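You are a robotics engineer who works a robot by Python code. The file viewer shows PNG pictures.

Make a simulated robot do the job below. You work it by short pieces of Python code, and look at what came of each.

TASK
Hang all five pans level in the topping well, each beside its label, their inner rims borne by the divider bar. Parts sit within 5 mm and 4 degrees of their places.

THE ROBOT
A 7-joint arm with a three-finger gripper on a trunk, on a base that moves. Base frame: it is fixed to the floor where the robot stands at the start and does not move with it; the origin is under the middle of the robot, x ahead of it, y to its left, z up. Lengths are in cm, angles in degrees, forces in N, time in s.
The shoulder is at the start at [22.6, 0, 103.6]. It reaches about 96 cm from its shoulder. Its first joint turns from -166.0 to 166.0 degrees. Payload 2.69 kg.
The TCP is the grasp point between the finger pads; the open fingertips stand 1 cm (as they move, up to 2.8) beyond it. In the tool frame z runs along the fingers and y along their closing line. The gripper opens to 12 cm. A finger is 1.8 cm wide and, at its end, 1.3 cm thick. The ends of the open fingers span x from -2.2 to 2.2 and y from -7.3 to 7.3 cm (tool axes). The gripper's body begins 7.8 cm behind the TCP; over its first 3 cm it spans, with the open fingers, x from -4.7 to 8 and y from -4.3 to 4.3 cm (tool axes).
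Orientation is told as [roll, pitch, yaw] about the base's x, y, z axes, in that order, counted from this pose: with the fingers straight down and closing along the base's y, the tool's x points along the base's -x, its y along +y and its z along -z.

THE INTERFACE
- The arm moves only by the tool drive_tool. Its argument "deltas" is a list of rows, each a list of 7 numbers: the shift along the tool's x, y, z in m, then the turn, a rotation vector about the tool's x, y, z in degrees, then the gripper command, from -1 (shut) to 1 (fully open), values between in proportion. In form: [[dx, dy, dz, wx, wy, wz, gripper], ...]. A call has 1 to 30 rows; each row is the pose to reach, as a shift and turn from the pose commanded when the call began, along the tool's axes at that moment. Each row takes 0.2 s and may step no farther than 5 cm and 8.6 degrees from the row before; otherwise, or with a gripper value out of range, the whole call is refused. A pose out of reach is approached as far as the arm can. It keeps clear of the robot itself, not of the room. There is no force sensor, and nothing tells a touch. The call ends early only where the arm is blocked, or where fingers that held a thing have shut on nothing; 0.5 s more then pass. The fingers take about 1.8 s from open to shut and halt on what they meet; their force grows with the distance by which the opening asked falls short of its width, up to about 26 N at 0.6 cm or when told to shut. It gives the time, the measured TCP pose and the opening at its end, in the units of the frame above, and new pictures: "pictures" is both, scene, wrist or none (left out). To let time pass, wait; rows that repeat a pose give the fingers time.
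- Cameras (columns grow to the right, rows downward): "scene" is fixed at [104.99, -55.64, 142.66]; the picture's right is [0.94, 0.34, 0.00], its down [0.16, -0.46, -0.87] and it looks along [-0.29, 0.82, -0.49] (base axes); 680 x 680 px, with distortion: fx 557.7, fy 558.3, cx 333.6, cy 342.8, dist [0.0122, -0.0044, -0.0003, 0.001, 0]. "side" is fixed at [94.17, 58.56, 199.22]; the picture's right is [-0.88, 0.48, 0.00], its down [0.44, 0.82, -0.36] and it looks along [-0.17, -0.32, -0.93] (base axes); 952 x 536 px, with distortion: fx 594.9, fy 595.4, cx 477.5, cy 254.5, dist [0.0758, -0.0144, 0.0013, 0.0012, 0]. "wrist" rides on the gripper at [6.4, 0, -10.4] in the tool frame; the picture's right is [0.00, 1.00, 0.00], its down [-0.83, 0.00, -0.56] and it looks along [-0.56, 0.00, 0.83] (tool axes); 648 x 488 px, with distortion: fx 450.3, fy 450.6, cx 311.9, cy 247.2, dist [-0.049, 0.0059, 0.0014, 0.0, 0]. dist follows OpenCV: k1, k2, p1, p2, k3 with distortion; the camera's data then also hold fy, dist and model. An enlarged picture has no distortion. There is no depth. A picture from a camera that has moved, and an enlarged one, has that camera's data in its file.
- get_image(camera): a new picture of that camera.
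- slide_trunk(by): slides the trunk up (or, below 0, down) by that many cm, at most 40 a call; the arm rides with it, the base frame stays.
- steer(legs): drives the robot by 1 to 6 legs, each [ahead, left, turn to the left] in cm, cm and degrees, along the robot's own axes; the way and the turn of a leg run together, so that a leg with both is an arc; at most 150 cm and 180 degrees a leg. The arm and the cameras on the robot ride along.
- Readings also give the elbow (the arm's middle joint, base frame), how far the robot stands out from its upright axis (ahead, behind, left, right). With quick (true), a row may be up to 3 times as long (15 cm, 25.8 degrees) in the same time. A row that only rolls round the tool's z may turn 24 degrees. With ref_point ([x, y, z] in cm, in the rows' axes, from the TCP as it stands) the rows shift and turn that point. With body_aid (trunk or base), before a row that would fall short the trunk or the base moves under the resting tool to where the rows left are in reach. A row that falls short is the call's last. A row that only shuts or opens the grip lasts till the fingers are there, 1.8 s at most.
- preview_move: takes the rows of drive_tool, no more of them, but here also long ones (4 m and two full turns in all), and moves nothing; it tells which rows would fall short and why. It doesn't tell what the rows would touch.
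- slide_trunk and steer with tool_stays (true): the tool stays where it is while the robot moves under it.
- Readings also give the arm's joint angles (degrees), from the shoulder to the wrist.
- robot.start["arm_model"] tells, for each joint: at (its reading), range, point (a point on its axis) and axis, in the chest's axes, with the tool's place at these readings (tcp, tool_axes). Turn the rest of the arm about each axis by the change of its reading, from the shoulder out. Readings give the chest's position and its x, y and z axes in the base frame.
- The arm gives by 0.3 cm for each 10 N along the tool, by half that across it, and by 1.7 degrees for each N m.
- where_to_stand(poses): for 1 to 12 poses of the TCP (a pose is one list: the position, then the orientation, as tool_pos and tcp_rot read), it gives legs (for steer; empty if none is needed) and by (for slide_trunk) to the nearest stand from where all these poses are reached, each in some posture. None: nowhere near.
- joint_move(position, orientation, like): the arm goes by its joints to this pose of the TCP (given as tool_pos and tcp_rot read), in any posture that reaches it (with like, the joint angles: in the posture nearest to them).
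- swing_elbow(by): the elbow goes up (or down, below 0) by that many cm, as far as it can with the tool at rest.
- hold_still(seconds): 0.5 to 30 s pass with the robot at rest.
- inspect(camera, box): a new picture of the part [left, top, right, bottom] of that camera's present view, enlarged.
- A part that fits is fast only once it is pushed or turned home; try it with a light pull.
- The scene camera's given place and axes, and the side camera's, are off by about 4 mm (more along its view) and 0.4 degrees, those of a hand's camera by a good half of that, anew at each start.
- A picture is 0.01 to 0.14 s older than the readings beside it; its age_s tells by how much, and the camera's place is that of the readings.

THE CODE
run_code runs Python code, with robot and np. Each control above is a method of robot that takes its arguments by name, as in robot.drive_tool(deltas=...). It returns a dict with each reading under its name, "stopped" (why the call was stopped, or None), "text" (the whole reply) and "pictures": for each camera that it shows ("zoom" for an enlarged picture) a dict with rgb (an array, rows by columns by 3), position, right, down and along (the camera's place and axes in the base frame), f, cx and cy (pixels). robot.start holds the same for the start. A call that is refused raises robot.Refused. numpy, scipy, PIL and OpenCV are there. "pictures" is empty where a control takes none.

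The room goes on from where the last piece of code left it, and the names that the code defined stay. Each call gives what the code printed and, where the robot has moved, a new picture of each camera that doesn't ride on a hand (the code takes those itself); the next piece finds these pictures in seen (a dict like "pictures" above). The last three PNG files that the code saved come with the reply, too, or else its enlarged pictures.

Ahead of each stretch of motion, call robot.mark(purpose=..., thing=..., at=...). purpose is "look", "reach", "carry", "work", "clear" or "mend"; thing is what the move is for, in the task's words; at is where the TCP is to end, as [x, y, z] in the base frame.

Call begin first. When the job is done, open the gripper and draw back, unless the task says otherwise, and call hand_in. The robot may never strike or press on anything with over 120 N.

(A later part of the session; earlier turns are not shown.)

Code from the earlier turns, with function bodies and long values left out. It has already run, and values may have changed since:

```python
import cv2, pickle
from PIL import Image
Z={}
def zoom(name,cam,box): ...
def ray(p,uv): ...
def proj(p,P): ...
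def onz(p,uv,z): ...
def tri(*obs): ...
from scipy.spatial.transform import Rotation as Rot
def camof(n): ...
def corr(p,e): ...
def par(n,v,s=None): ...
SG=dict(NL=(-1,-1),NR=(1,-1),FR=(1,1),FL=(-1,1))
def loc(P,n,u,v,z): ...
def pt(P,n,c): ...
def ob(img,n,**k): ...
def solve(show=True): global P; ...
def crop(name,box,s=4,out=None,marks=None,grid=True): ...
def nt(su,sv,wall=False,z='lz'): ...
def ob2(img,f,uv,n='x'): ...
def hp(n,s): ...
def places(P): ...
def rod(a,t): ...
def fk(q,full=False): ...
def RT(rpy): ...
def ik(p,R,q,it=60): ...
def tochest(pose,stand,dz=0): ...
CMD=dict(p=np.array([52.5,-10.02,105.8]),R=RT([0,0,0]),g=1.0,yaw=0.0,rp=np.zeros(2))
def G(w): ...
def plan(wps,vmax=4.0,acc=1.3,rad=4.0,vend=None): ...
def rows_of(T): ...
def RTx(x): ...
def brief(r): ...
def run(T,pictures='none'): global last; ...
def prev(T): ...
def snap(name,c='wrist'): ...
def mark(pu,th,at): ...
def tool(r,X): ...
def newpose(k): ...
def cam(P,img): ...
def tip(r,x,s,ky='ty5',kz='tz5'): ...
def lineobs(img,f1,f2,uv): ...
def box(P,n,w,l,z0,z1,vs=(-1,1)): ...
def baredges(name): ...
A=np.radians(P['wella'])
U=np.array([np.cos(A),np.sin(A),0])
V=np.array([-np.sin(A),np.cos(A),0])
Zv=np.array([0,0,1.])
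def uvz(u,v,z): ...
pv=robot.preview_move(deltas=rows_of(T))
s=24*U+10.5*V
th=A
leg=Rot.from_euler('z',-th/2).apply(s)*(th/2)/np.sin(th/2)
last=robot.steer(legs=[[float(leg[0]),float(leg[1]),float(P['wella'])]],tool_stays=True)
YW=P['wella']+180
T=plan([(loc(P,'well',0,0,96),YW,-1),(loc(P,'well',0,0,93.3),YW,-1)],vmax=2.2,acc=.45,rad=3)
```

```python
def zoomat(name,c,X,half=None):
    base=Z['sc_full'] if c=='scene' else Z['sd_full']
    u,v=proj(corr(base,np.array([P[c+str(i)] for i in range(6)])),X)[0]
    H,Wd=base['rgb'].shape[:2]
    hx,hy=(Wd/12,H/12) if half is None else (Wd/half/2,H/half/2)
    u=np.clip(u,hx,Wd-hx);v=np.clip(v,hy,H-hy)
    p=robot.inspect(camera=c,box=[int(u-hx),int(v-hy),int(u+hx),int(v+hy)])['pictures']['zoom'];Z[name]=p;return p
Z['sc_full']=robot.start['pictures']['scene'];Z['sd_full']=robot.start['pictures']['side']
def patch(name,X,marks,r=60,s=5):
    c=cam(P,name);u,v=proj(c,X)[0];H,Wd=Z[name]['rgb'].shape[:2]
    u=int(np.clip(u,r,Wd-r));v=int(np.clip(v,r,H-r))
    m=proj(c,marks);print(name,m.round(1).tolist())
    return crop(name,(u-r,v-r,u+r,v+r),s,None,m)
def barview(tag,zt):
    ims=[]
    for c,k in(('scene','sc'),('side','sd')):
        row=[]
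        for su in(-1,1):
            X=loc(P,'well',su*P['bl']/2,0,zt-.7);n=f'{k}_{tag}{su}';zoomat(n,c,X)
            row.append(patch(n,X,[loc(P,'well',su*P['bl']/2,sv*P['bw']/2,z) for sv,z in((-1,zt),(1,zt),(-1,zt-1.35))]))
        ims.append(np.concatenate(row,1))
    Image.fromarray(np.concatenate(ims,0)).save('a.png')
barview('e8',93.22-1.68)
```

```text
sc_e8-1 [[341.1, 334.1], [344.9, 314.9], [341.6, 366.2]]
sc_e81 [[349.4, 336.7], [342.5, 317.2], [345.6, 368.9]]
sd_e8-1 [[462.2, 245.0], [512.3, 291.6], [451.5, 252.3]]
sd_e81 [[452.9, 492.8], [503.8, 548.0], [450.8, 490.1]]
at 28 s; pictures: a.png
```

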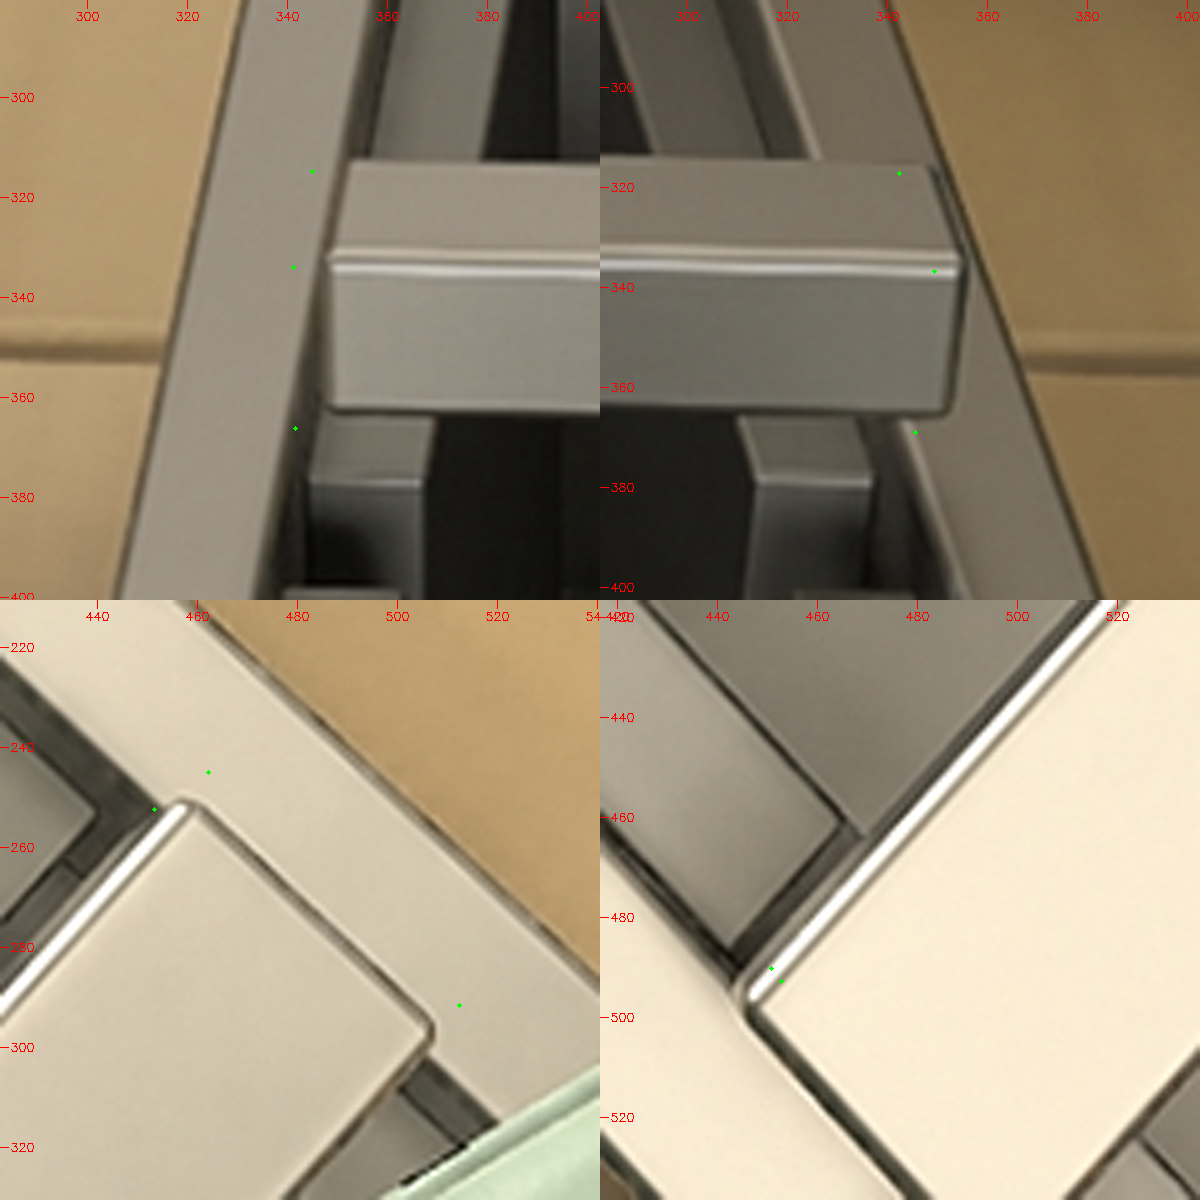

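```python
def W(X): X=np.array(X)-loc(P,'well',0,0,0);return np.stack([X@U,X@V,X[...,2]],-1)
def triW(*o):
    X,e=tri(*[(cam(P,n),uv) for n,uv in o]);return np.r_[W(X),max(e)]
print(triW(('sc_e8-1',(347.5,332)),('sd_e8-1',(457.5,249.5))))
print(triW(('sc_e8-1',(352,312)),('sd_e8-1',(508,297))))
print(triW(('sc_e81',(355.5,334)),('sd_e81',(444.5,497))))
print(proj(cam(P,'sc_e8-1'),[nt(-1,1,True)(P),nt(-1,1)(P)]),'vs (344,377) (367,377)')
print(proj(cam(P,'sc_e81'),[nt(1,1)(P),nt(1,1,True)(P)]),'vs (314,378.5),(337,379)')
print(proj(cam(P,'sd_e8-1'),nt(-1,-1,True)(P)),'vs (440,253)')
print(proj(cam(P,'sd_e81'),[nt(1,-1)(P),nt(1,-1,True)(P)]),'vs (465,460) (441,487)')
```

```text
[-15.89  -0.98  91.64   0.01]
[-15.86   0.96  91.67   0.01]
[16.35 -1.06 91.7   0.02]
[[342.87 375.83]
 [366.44 376.34]] vs (344,377) (367,377)
[[314.09 377.88]
 [338.04 378.4 ]] vs (314,378.5),(337,379)
[[440.59 253.  ]] vs (440,253)
[[465.58 461.35]
 [442.12 487.33]] vs (465,460) (441,487)
at 28 s; pictures: none, as the robot has not moved
```

```python
T=plan([(CMD['p']+uvz(-.23,.03,-.6),CMD['yaw']+.07,-1)],vmax=.5,acc=.4)
run(T)
barview('e9',91.07)
```

```text
cmd [76.73 61.83 92.7 ] 196.38 3 rows
{'stopped': None, 'clock': 29.1, 'tool_pos': [76.72, 61.7, 92.61], 'tcp_rot': [-0.2, 0.1, -163.8], 'width': 1.97, 'joint angles': [-80.4, 106.9, 86.8, 95.4, 73.1, 91.4, -15.5], 'elbow': [41.01, 57.69, 114.34], 'chest position': [31.69, 20.27, 103.57]}
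sc_e9-1 [[341.3, 336.5], [345.1, 317.4], [341.7, 368.3]]
sc_e91 [[347.9, 336.1], [341.1, 316.5], [344.1, 368.2]]
sd_e9-1 [[461.6, 244.8], [510.9, 290.7], [451.1, 252.0]]
sd_e91 [[455.3, 491.6], [505.7, 546.2], [453.3, 488.9]]
at 29 s; pictures: scene, side, a.png
```

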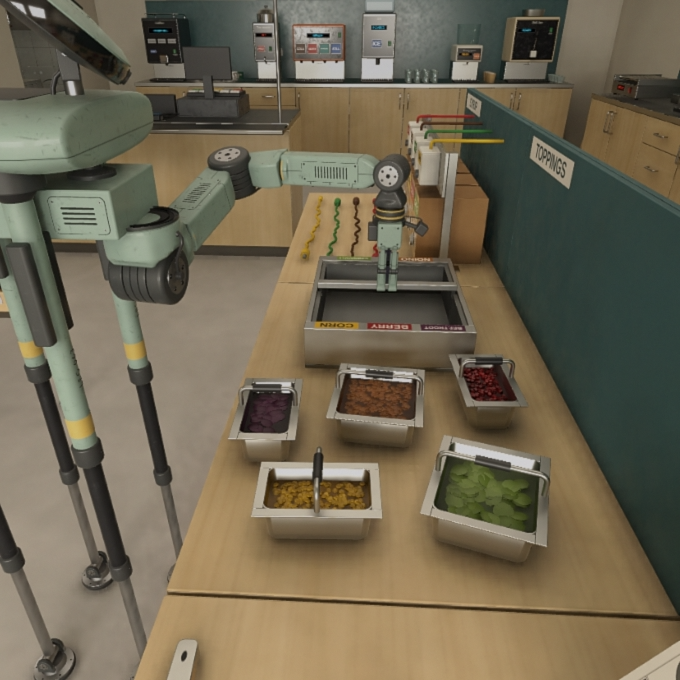

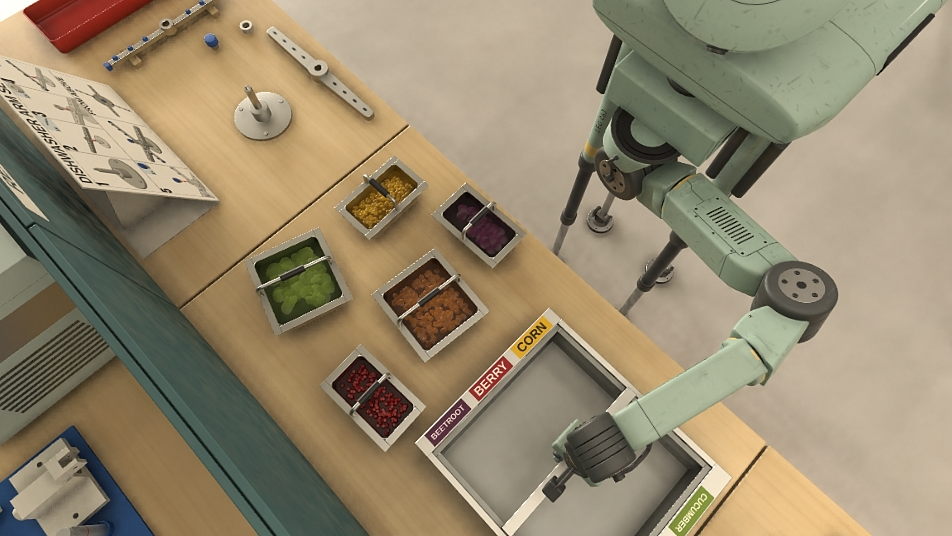

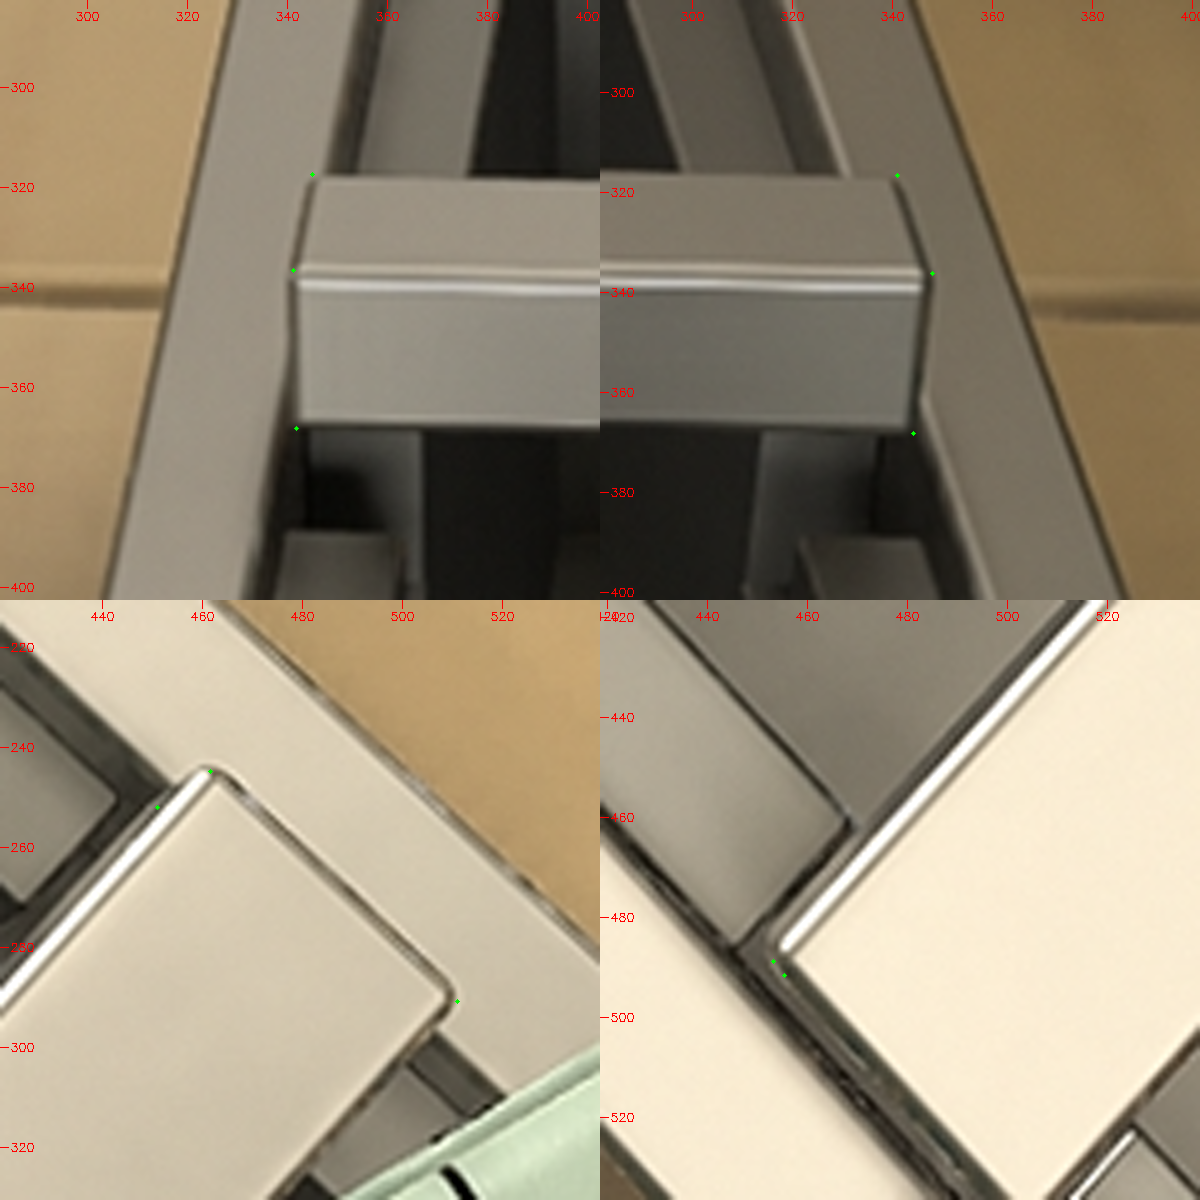

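```python
p=CMD['p']+uvz(0,.05,0)
T=plan([(p-.4*Zv,CMD['yaw']+.03,-1),(p-2.28*Zv,CMD['yaw']+.03,-1)],vmax=.5,acc=.3,rad=.2)
run(T)
barview('e10',88.82)
```

```text
cmd [76.72 61.87 90.42] 196.41 7 rows
{'stopped': None, 'clock': 30.7, 'tool_pos': [76.79, 61.69, 90.4], 'tcp_rot': [-0.2, 0.1, -163.8], 'width': 1.97, 'joint angles': [-80.4, 105.4, 88.5, 96.3, 74.7, 89.7, -15.8], 'elbow': [40.54, 58.06, 113.21], 'chest position': [31.69, 20.27, 103.58]}
sc_e10-1 [[342.0, 335.6], [345.8, 316.0], [342.5, 366.9]]
sc_e101 [[347.6, 338.6], [340.9, 318.4], [343.9, 370.1]]
sd_e10-1 [[461.5, 247.3], [510.4, 292.9], [451.2, 254.3]]
sd_e101 [[454.8, 487.4], [504.5, 541.2], [452.9, 484.9]]
at 31 s; pictures: scene, side, a.png
```

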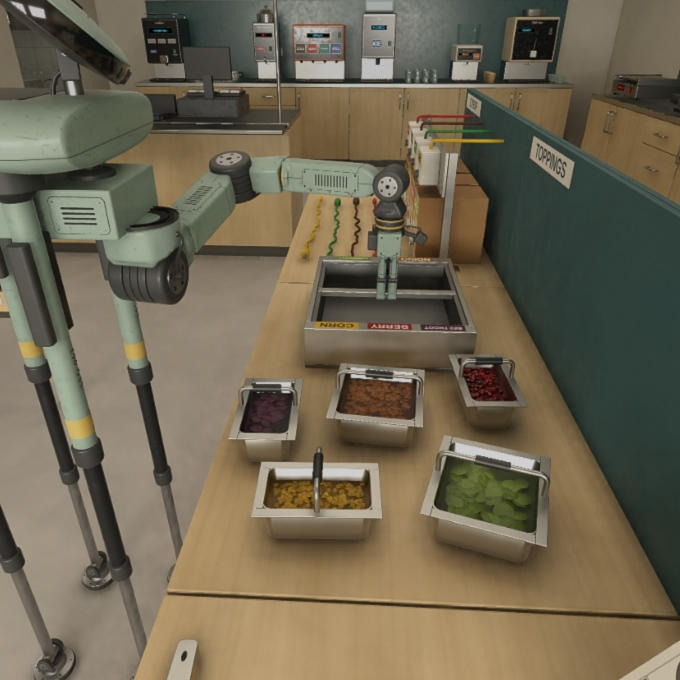

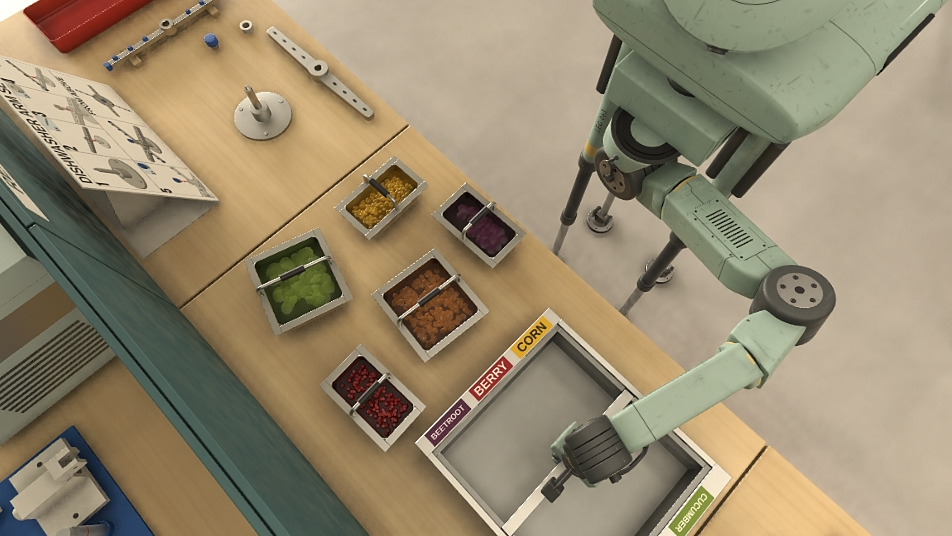

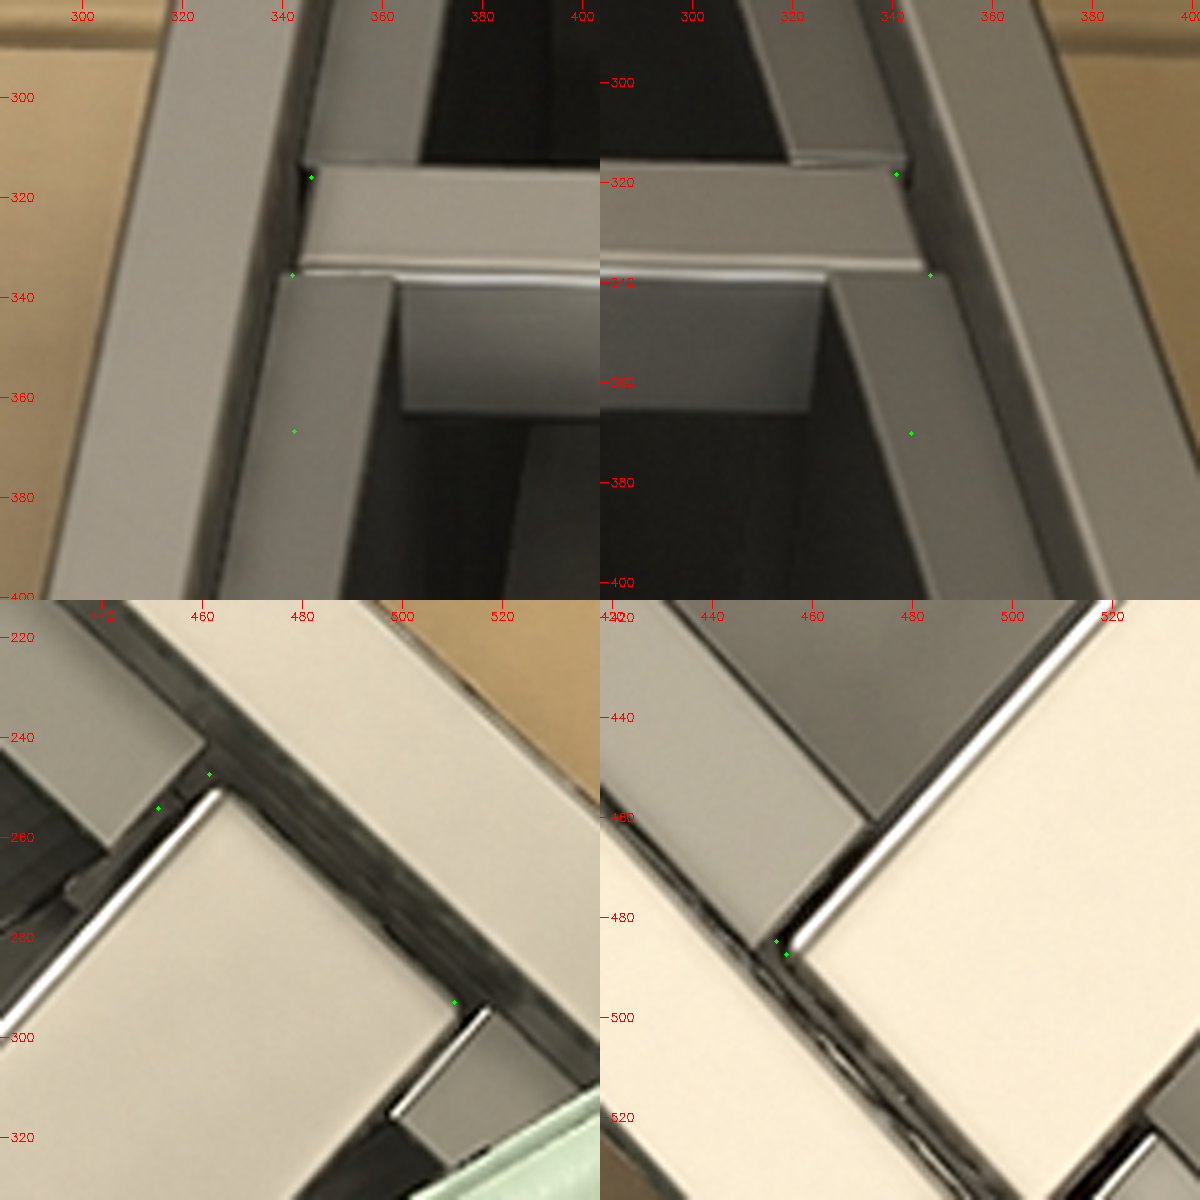

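```python
NAME=dict(oni='onion pan',cuc='cucumber pan',corn='corn pan',ber='berry pan',beet='beetroot pan')
def cur(g=None): return np.r_[CMD['p'],CMD['yaw'],CMD['g'] if g is None else g,CMD['rp']]
def gyaw(n): return P[n+'a']+(90 if n=='corn' else 180)
mark('clear','divider bar',CMD['p'])
run(np.array([cur(G(3.6))]))
n='oni'
mark('reach',NAME[n],loc(P,n,0,0,90.5))
T=plan([(np.r_[CMD['p'][:2],98],CMD['yaw'],G(4.5)),(loc(P,n,0,0,98.5),gyaw(n),G(4.5)),(loc(P,n,0,0,95),gyaw(n),G(4.5))],vmax=4.4,acc=1.1,rad=4)
run(T)
r11=last
snap('w11');zoomat('sc_g11','scene',loc(P,n,0,0,92),5)
def pancorn(n): return [pt(P,n,k) for k in SG]
def ovl(name,X,out,s=2):
    m=proj(cam(P,name),X);print(name,m.round(1).tolist());H,Wd=Z[name]['rgb'].shape[:2]
    return crop(name,(0,0,Wd,H),s,out,np.clip(m,-5000,5000))
ovl('w11',pancorn(n)+[hp(n,1)(P),hp(n,-1)(P)],'a')
ovl('sc_g11',np.r_[pancorn(n),tool(last,[(2.2,2.25,2.7),(-2.2,2.25,2.7)])],'b',1.5);
```

```text
cmd [76.72 61.87 90.42] 196.41 1 rows
{'stopped': None, 'clock': 31.4, 'tool_pos': [76.73, 61.83, 90.41], 'tcp_rot': [-0.2, 0.1, -163.8], 'width': 3.57, 'joint angles': [-80.4, 105.3, 88.6, 96.3, 74.8, 89.6, -15.8], 'elbow': [40.74, 57.93, 113.15], 'chest position': [31.69, 20.27, 103.57]}
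cmd [85.42 24.23 95.  ] 190.52 15 rows
{'stopped': None, 'clock': 34.8, 'tool_pos': [85.4, 24.11, 94.83], 'tcp_rot': [-0.4, 0.2, -169.3], 'width': 4.43, 'joint angles': [-43.6, 108.6, 79.6, 111.5, 69.2, 92.6, -64.2], 'elbow': [61.51, 50.9, 115.55], 'chest position': [31.77, 20.39, 103.53]}
w11 [[479.2, 274.7], [572.9, -106.7], [54.0, -109.0], [143.6, 271.9], [311.1, 83.7], [310.7, 215.3]]
sc_g11 [[74.5, 606.1], [559.5, 651.9], [566.9, 369.5], [149.4, 335.7], [401.9, 382.9], [271.9, 372.8]]
at 35 s; pictures: scene, side, w11.png, a.png, b.png
```

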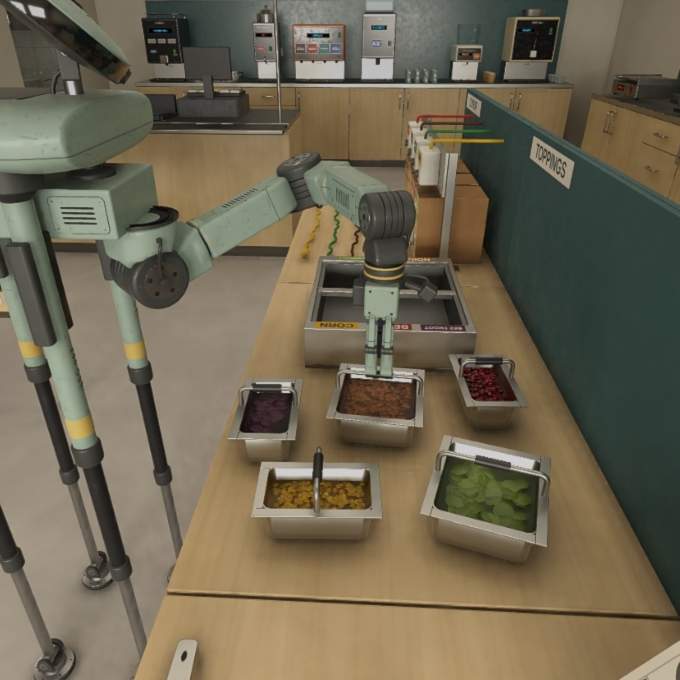

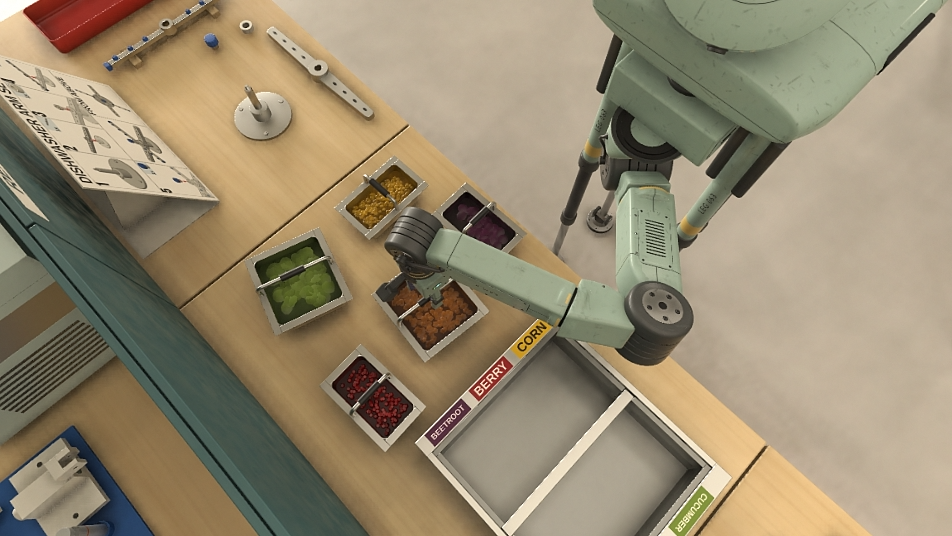

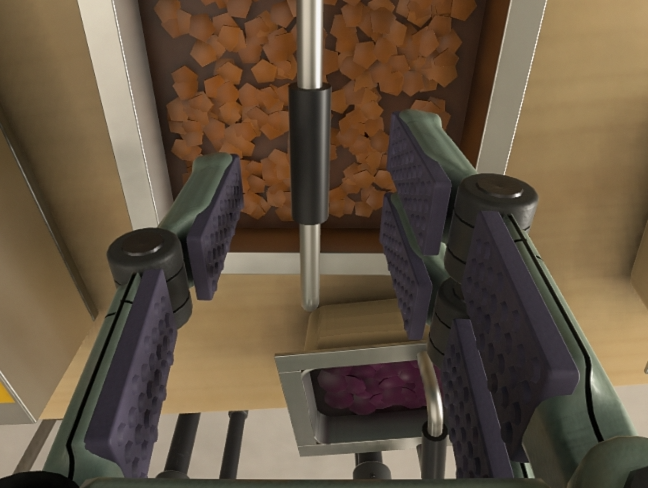

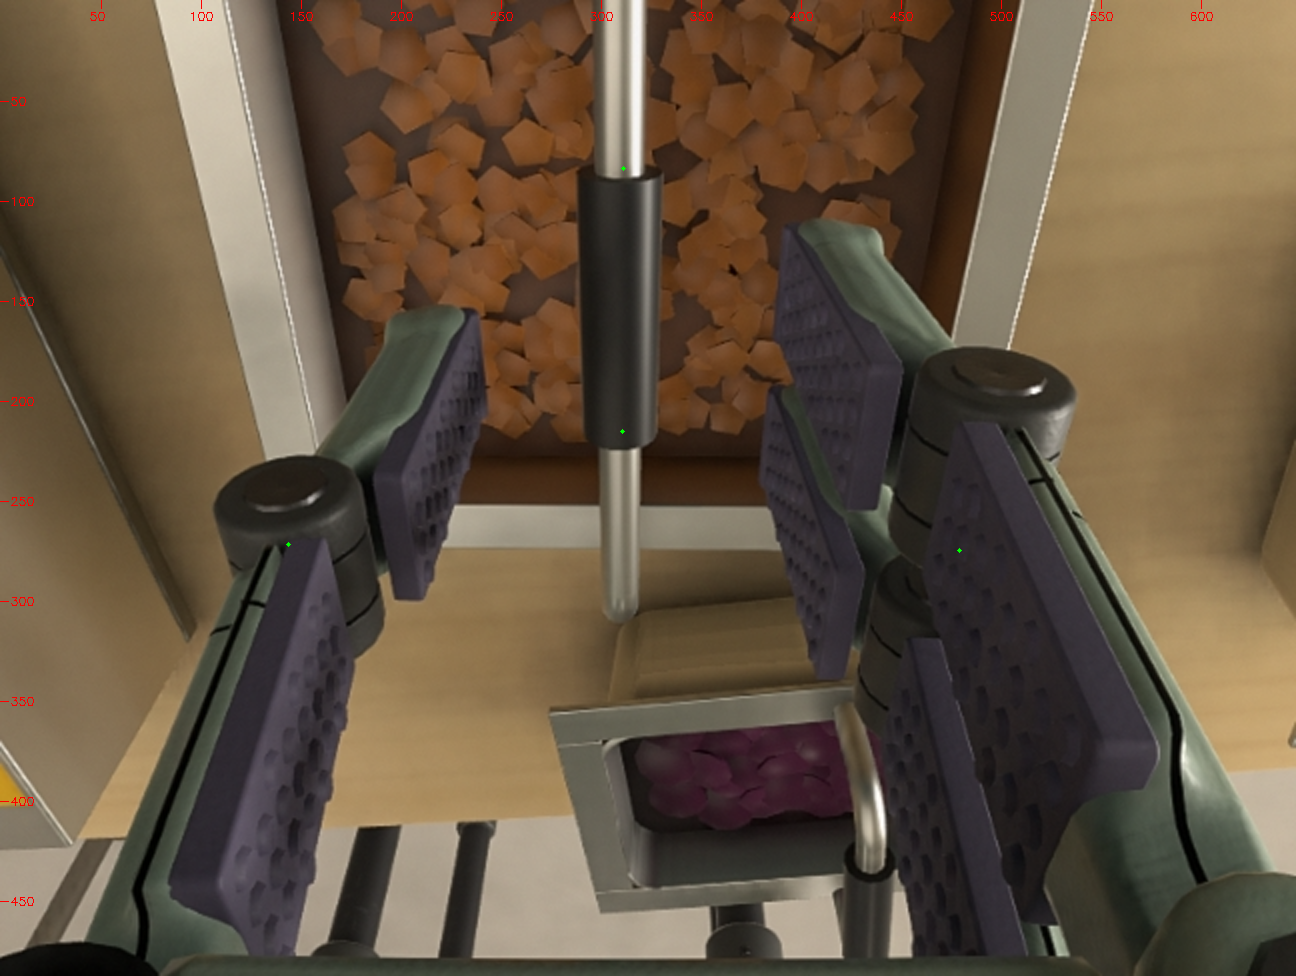

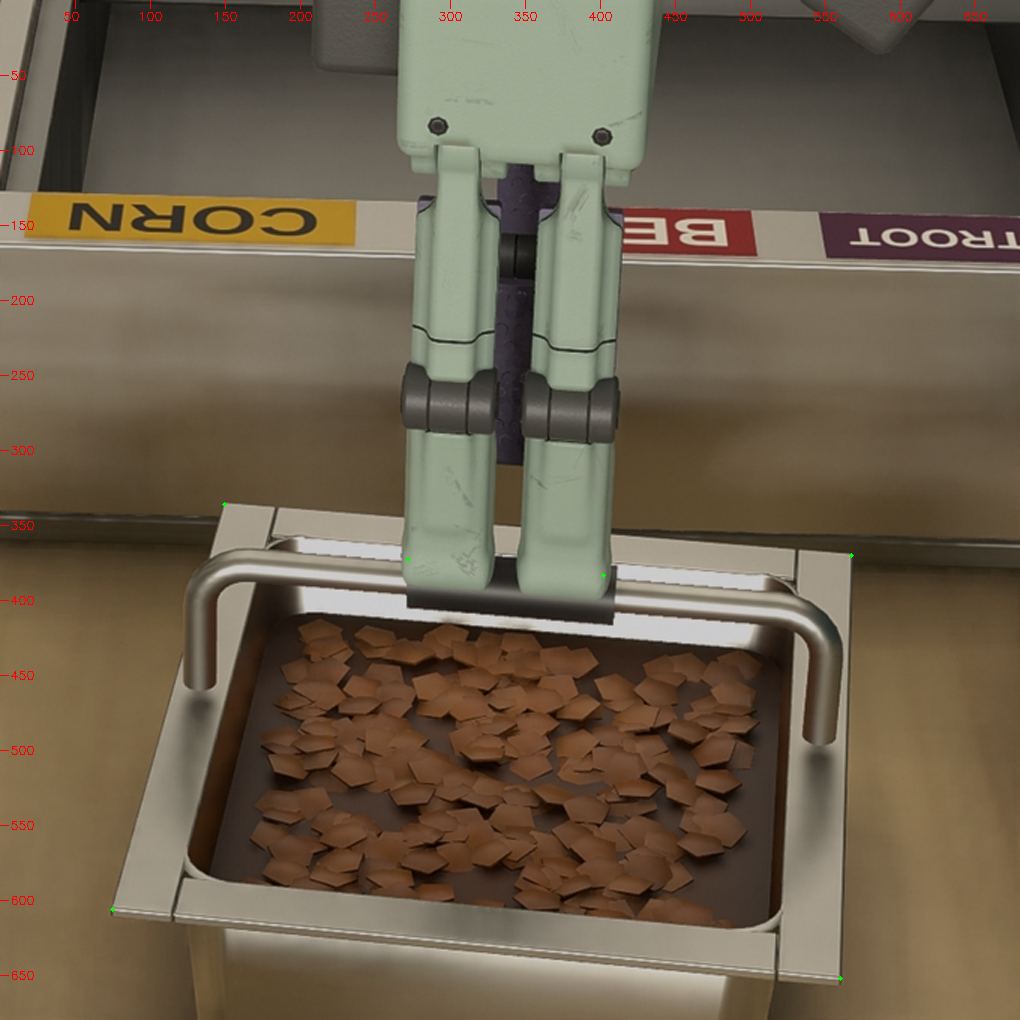

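```python
def grasp(n,d=(0,0,0),dyaw=0):
    g=loc(P,n,0,0,90.6)+d
    T=plan([(g,gyaw(n)+dyaw,G(3.5))],vmax=2.2,acc=.9)
    x=T[-1].copy();x[4]=-1
    run(np.r_[T,[x,x]])
grasp('oni',(0,.12,0),-.15)
snap('w12a')
PL=places(P);print(PL)
mark('carry',NAME[n],loc(P,'well',*PL[n],93.2))
run(plan([(CMD['p']+2*Zv,CMD['yaw'],-1)],vmax=.8,acc=.3))
snap('w12');zoomat('sc_g12','scene',loc(P,n,0,0,88),5)
Image.fromarray(np.concatenate([Z['w12a']['rgb'],Z['w12']['rgb']],1)).save('a.png')
ovl('sc_g12',np.array(pancorn(n))+2*Zv,'b',1.5);
```

```text
cmd [85.42 24.35 90.6 ] 190.37 7 rows
{'stopped': None, 'clock': 37.1, 'tool_pos': [85.28, 24.06, 90.39], 'tcp_rot': [-0.1, 0.2, -169.5], 'width': 1.33, 'joint angles': [-43.8, 105.7, 84.1, 114.0, 73.4, 88.9, -64.8], 'elbow': [61.58, 51.31, 113.64], 'chest position': [31.78, 20.39, 103.52]}
{'corn': (np.float64(-10.770407225485908), np.float64(-8.794646351649181)), 'ber': (0, np.float64(-8.794646351649181)), 'beet': (np.float64(10.770407225485908), np.float64(-8.794646351649181)), 'cuc': (np.float64(-8.08100504912412), np.float64(8.794646351649181)), 'oni': (np.float64(8.08100504912412), np.float64(8.794646351649181))}
cmd [85.42 24.35 92.6 ] 190.37 6 rows
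{'stopped': None, 'clock': 38.5, 'tool_pos': [85.35, 24.11, 92.37], 'tcp_rot': [-0.1, 0.2, -169.6], 'width': 1.33, 'joint angles': [-43.9, 107.1, 82.1, 112.9, 71.3, 90.5, -64.2], 'elbow': [61.37, 51.4, 114.78], 'chest position': [31.81, 20.39, 103.52]}
sc_g12 [[79.1, 457.1], [569.7, 502.3], [576.4, 224.2], [154.7, 191.0]]
at 39 s; pictures: scene, side, w12.png, a.png, b.png
```

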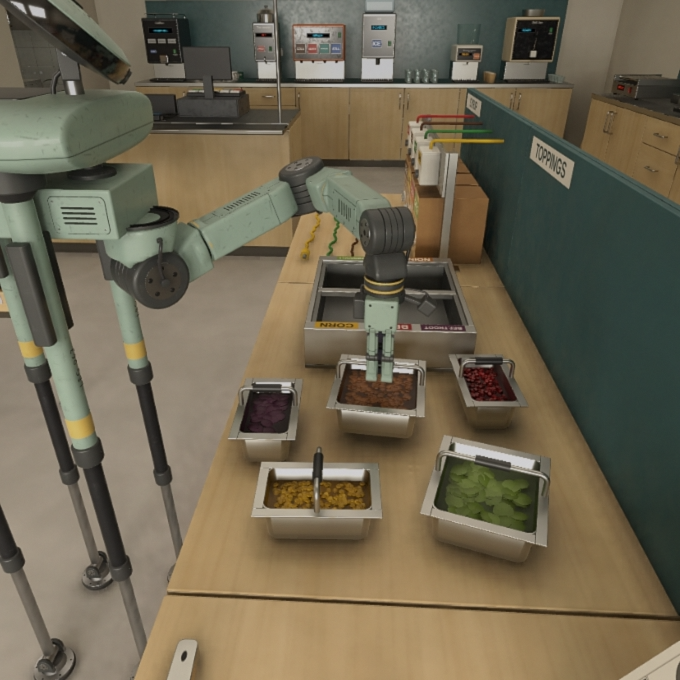

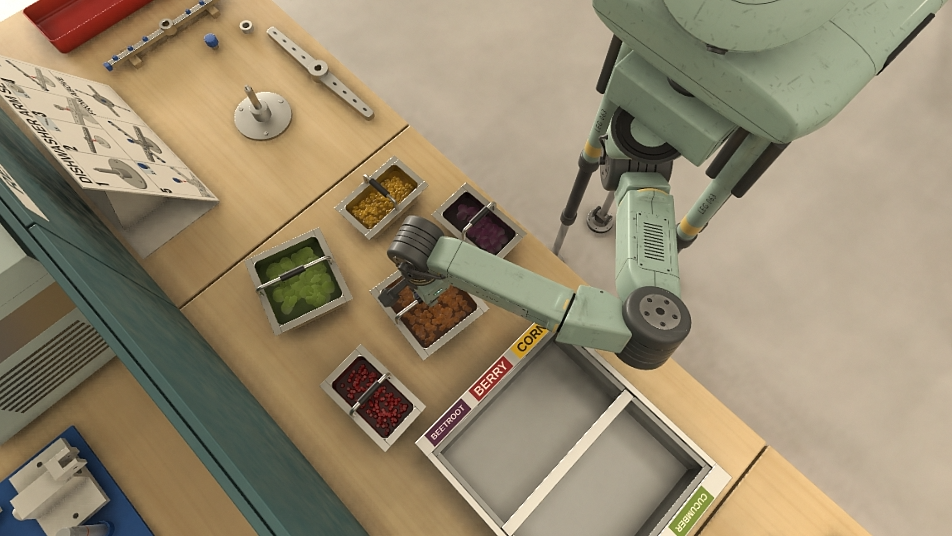

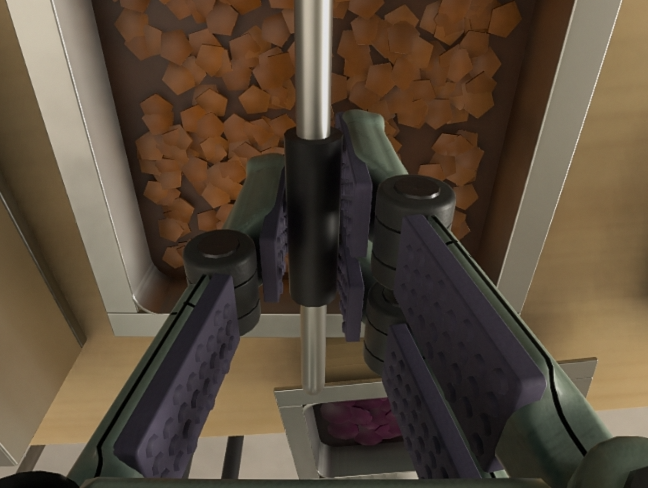

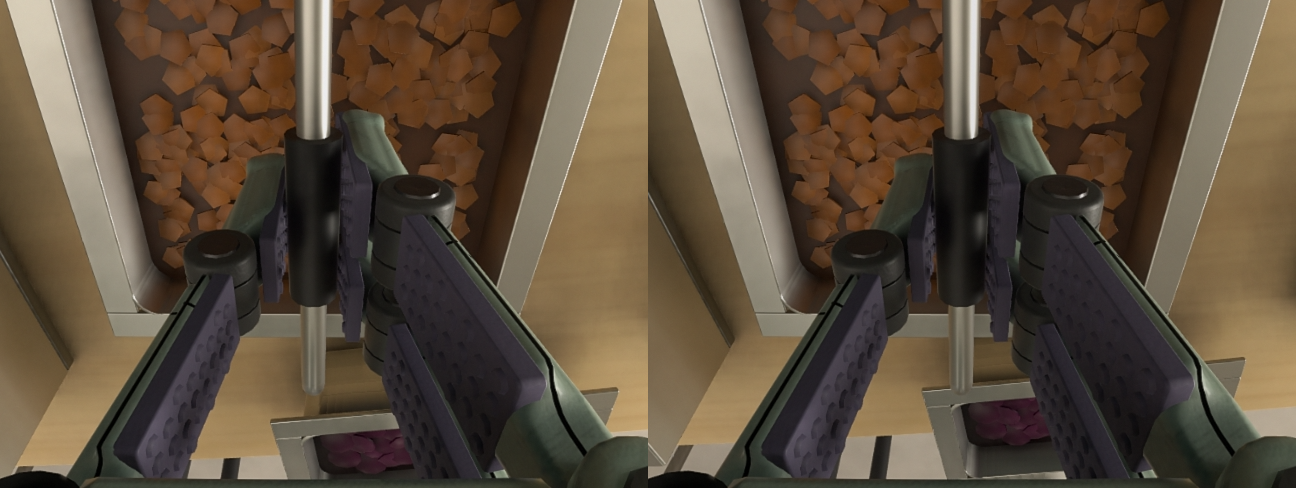

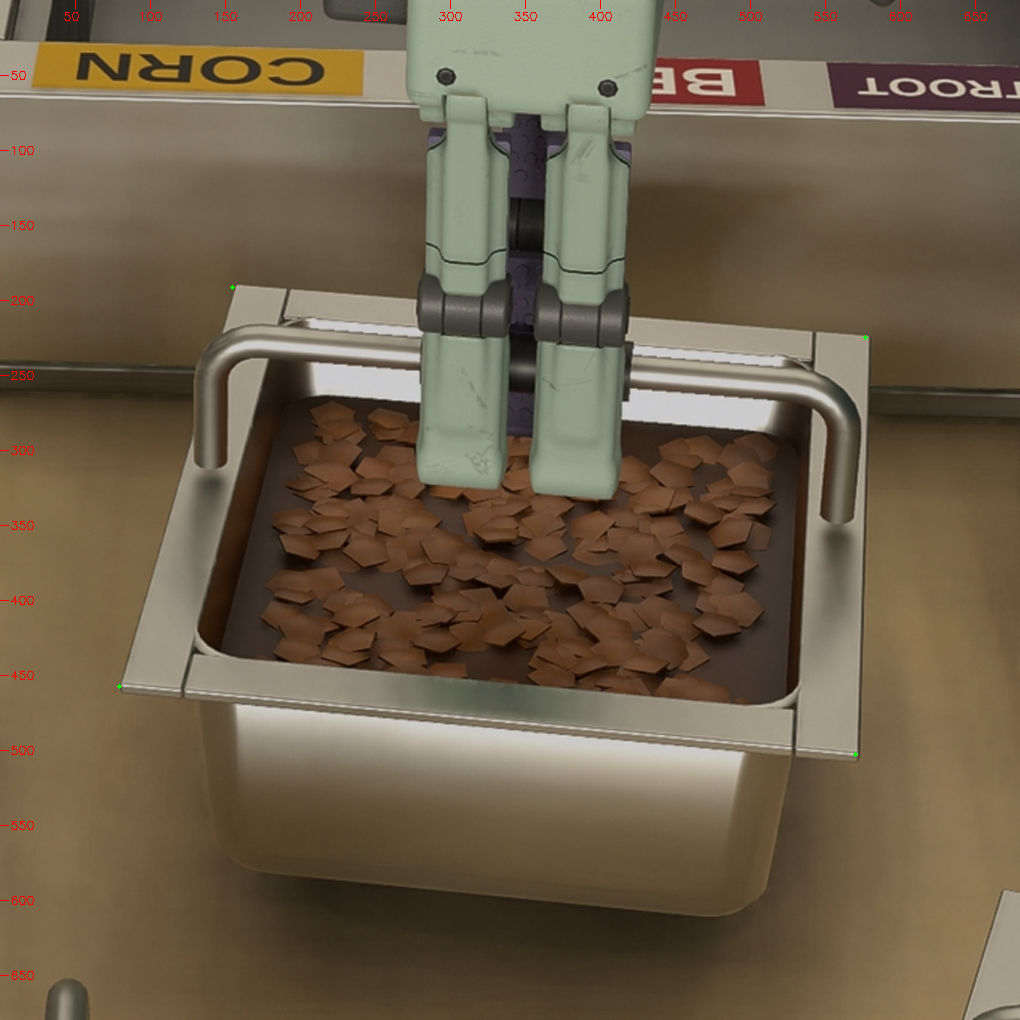

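```python
OFF=np.array([-.2,0,0])
def tcorn(n,z,d=(0,0)):
    w=P['lw'] if n in('cuc','oni') else P['sw']
    return {k:loc(P,'well',PL[n][0]+d[0]+su*w/2,PL[n][1]+d[1]+sv*P['ll']/2,z) for k,(su,sv) in SG.items()}
def panview(n,tag,z,r=40,s=5):
    C=tcorn(n,z);rows=[]
    for c,k in(('scene','sc'),('side','sd')):
        row=[]
        for q in('NL','NR','FL','FR'):
            nm=f'{k}_{tag}{q}';zoomat(nm,c,C[q]);im=patch(nm,C[q],[C[q]],r,s)
            cv2.putText(im,k+q,(2*r*s-60,2*r*s-10),0,.6,(0,255,255),2);row.append(im)
        rows.append(np.concatenate(row,1))
    Image.fromarray(np.concatenate(rows,0)).save('a.png')
def carry(n,zc=102.4,zh=95.0,via=(),dyaw=0):
    t=loc(P,'well',*PL[n],0)+OFF
    T=plan([(np.r_[CMD['p'][:2],zc],CMD['yaw'],-1),*via,(t+zc*Zv,YW+dyaw,-1),(t+zh*Zv,YW+dyaw,-1)],vmax=3.6,acc=.6,rad=[4]+[6]*len(via)+[2.5],vend=.25)
    return T
T=carry('oni')
pv=robot.preview_move(deltas=rows_of(T));print(len(T),pv['text'])
assert 'every row' in pv['text']
run(T)
snap('w13');zoom('sc_o13','scene',[340,215,490,345]);panview('oni','o13',90.9)
```

```text
28 every row is in reach
cmd [82.05 72.57 95.  ] 196.31 28 rows
{'stopped': None, 'clock': 44.6, 'tool_pos': [82.04, 72.55, 94.91], 'tcp_rot': [0.0, -0.2, -163.6], 'width': 1.28, 'joint angles': [-65.3, 102.0, 84.8, 61.0, 81.8, 100.4, 3.1], 'elbow': [50.03, 57.7, 111.36], 'chest position': [31.81, 20.41, 103.58]}
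sc_o13 4.54 times; it has an f, cx and cy of its own 2532.0 -29.1 624.5 (680, 680, 3)
sc_o13NL [[344.8, 341.9]]
sc_o13NR [[345.2, 344.4]]
sc_o13FL [[344.9, 342.0]]
sc_o13FR [[343.6, 342.7]]
sd_o13NL [[478.2, 272.8]]
sd_o13NR [[477.5, 518.6]]
sd_o13FL [[476.4, 568.8]]
sd_o13FR [[469.3, 1043.8]]
at 45 s; pictures: scene, side, w13.png, sc_o13.png, a.png
```

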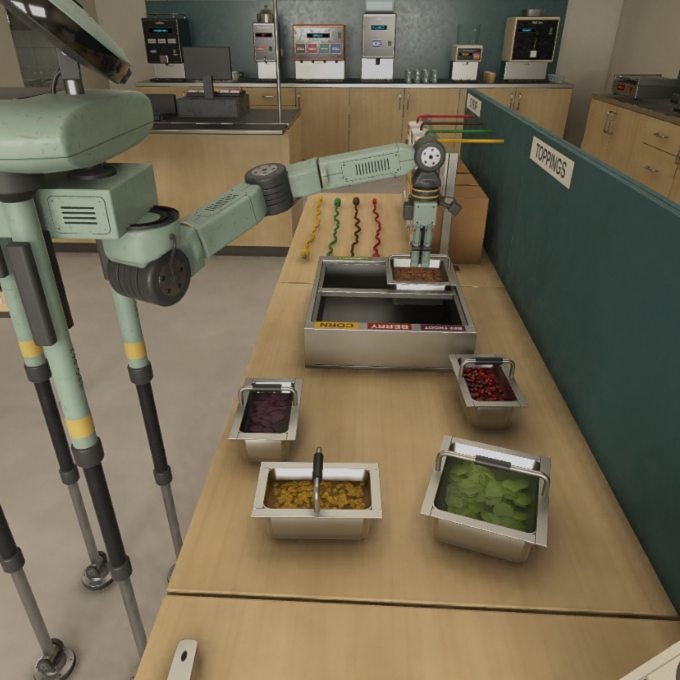

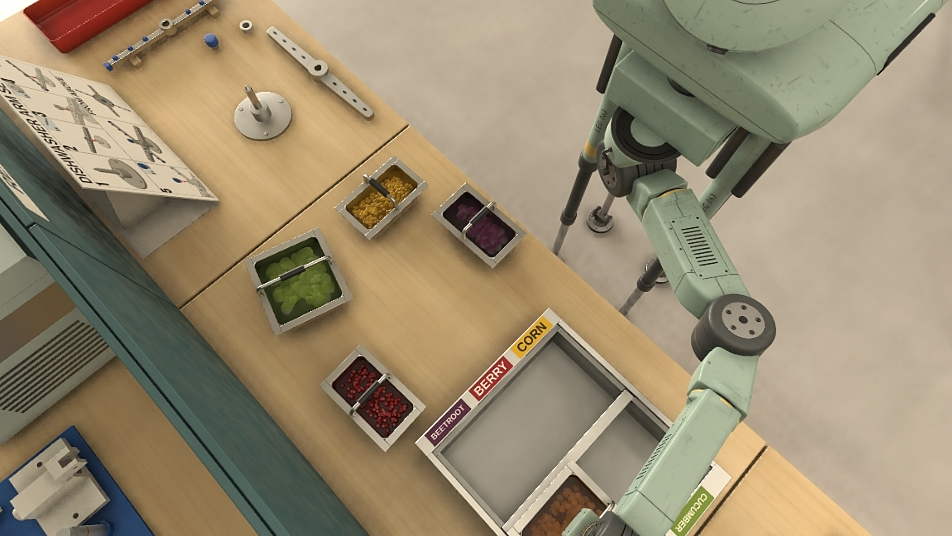

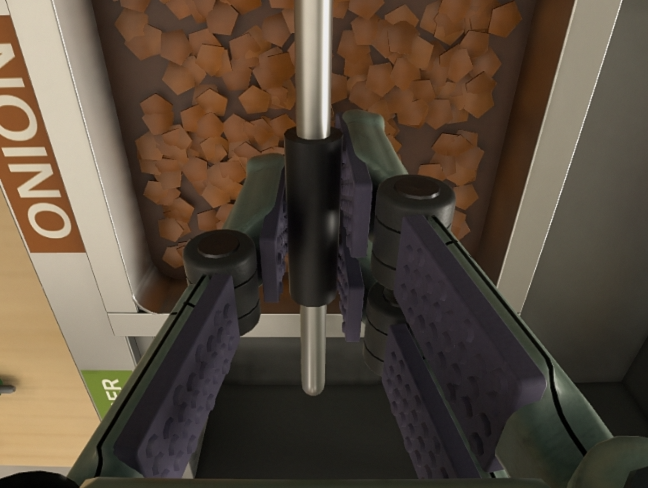

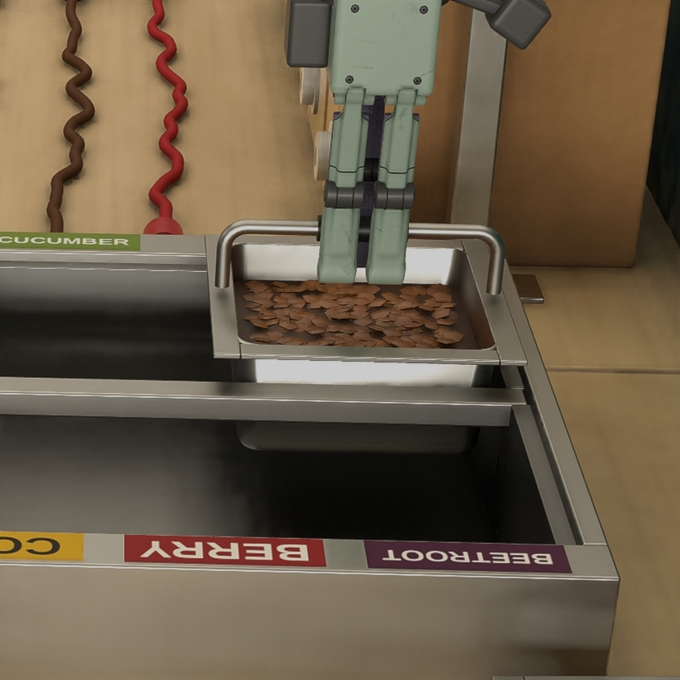

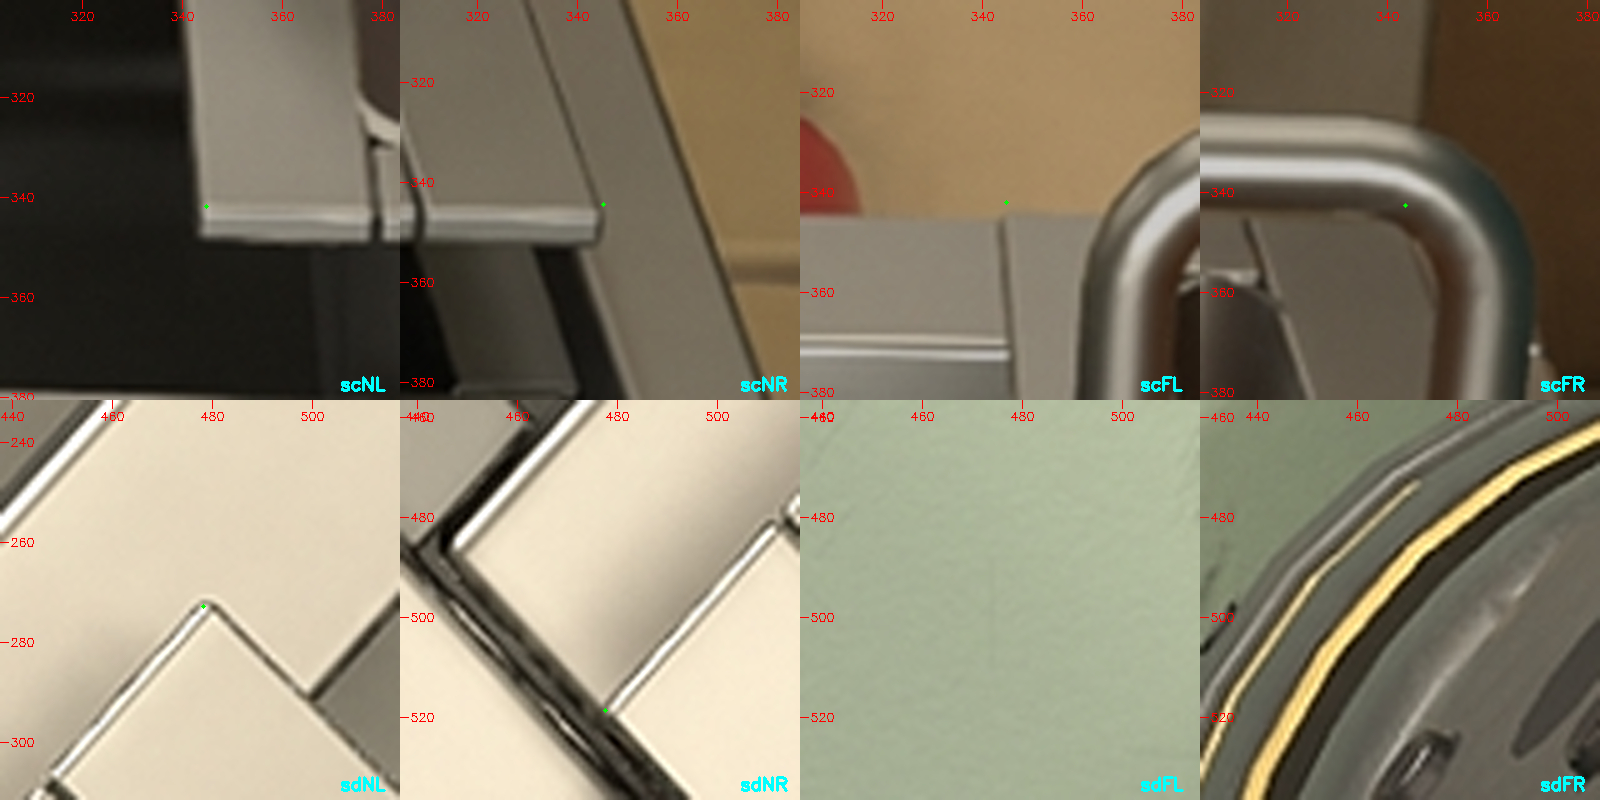

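```python
def seat(du,dv,dz,dyaw=0):
    p=CMD['p']+uvz(du,dv,0)
    run(plan([(p-.5*Zv,CMD['yaw']+dyaw,-1),(p+dz*Zv,CMD['yaw']+dyaw,-1)],vmax=.55,acc=.3,rad=.2,vend=.2))
seat(.04,0,-1.78)
panview('oni','o14',89.13)
```

```text
cmd [82.09 72.58 93.22] 196.31 6 rows
{'stopped': None, 'clock': 45.8, 'tool_pos': [82.07, 72.51, 93.19], 'tcp_rot': [0.0, -0.1, -163.6], 'width': 1.28, 'joint angles': [-65.8, 100.8, 85.4, 62.3, 82.4, 99.0, 2.6], 'elbow': [49.56, 57.79, 110.83], 'chest position': [31.8, 20.41, 103.58]}
sc_o14NL [[342.6, 341.7]]
sc_o14NR [[343.2, 344.5]]
sc_o14FL [[343.1, 341.2]]
sc_o14FR [[342.5, 342.3]]
sd_o14NL [[481.0, 272.9]]
sd_o14NR [[477.3, 515.1]]
sd_o14FL [[476.6, 564.2]]
sd_o14FR [[469.7, 1030.7]]
at 46 s; pictures: scene, side, a.png
```

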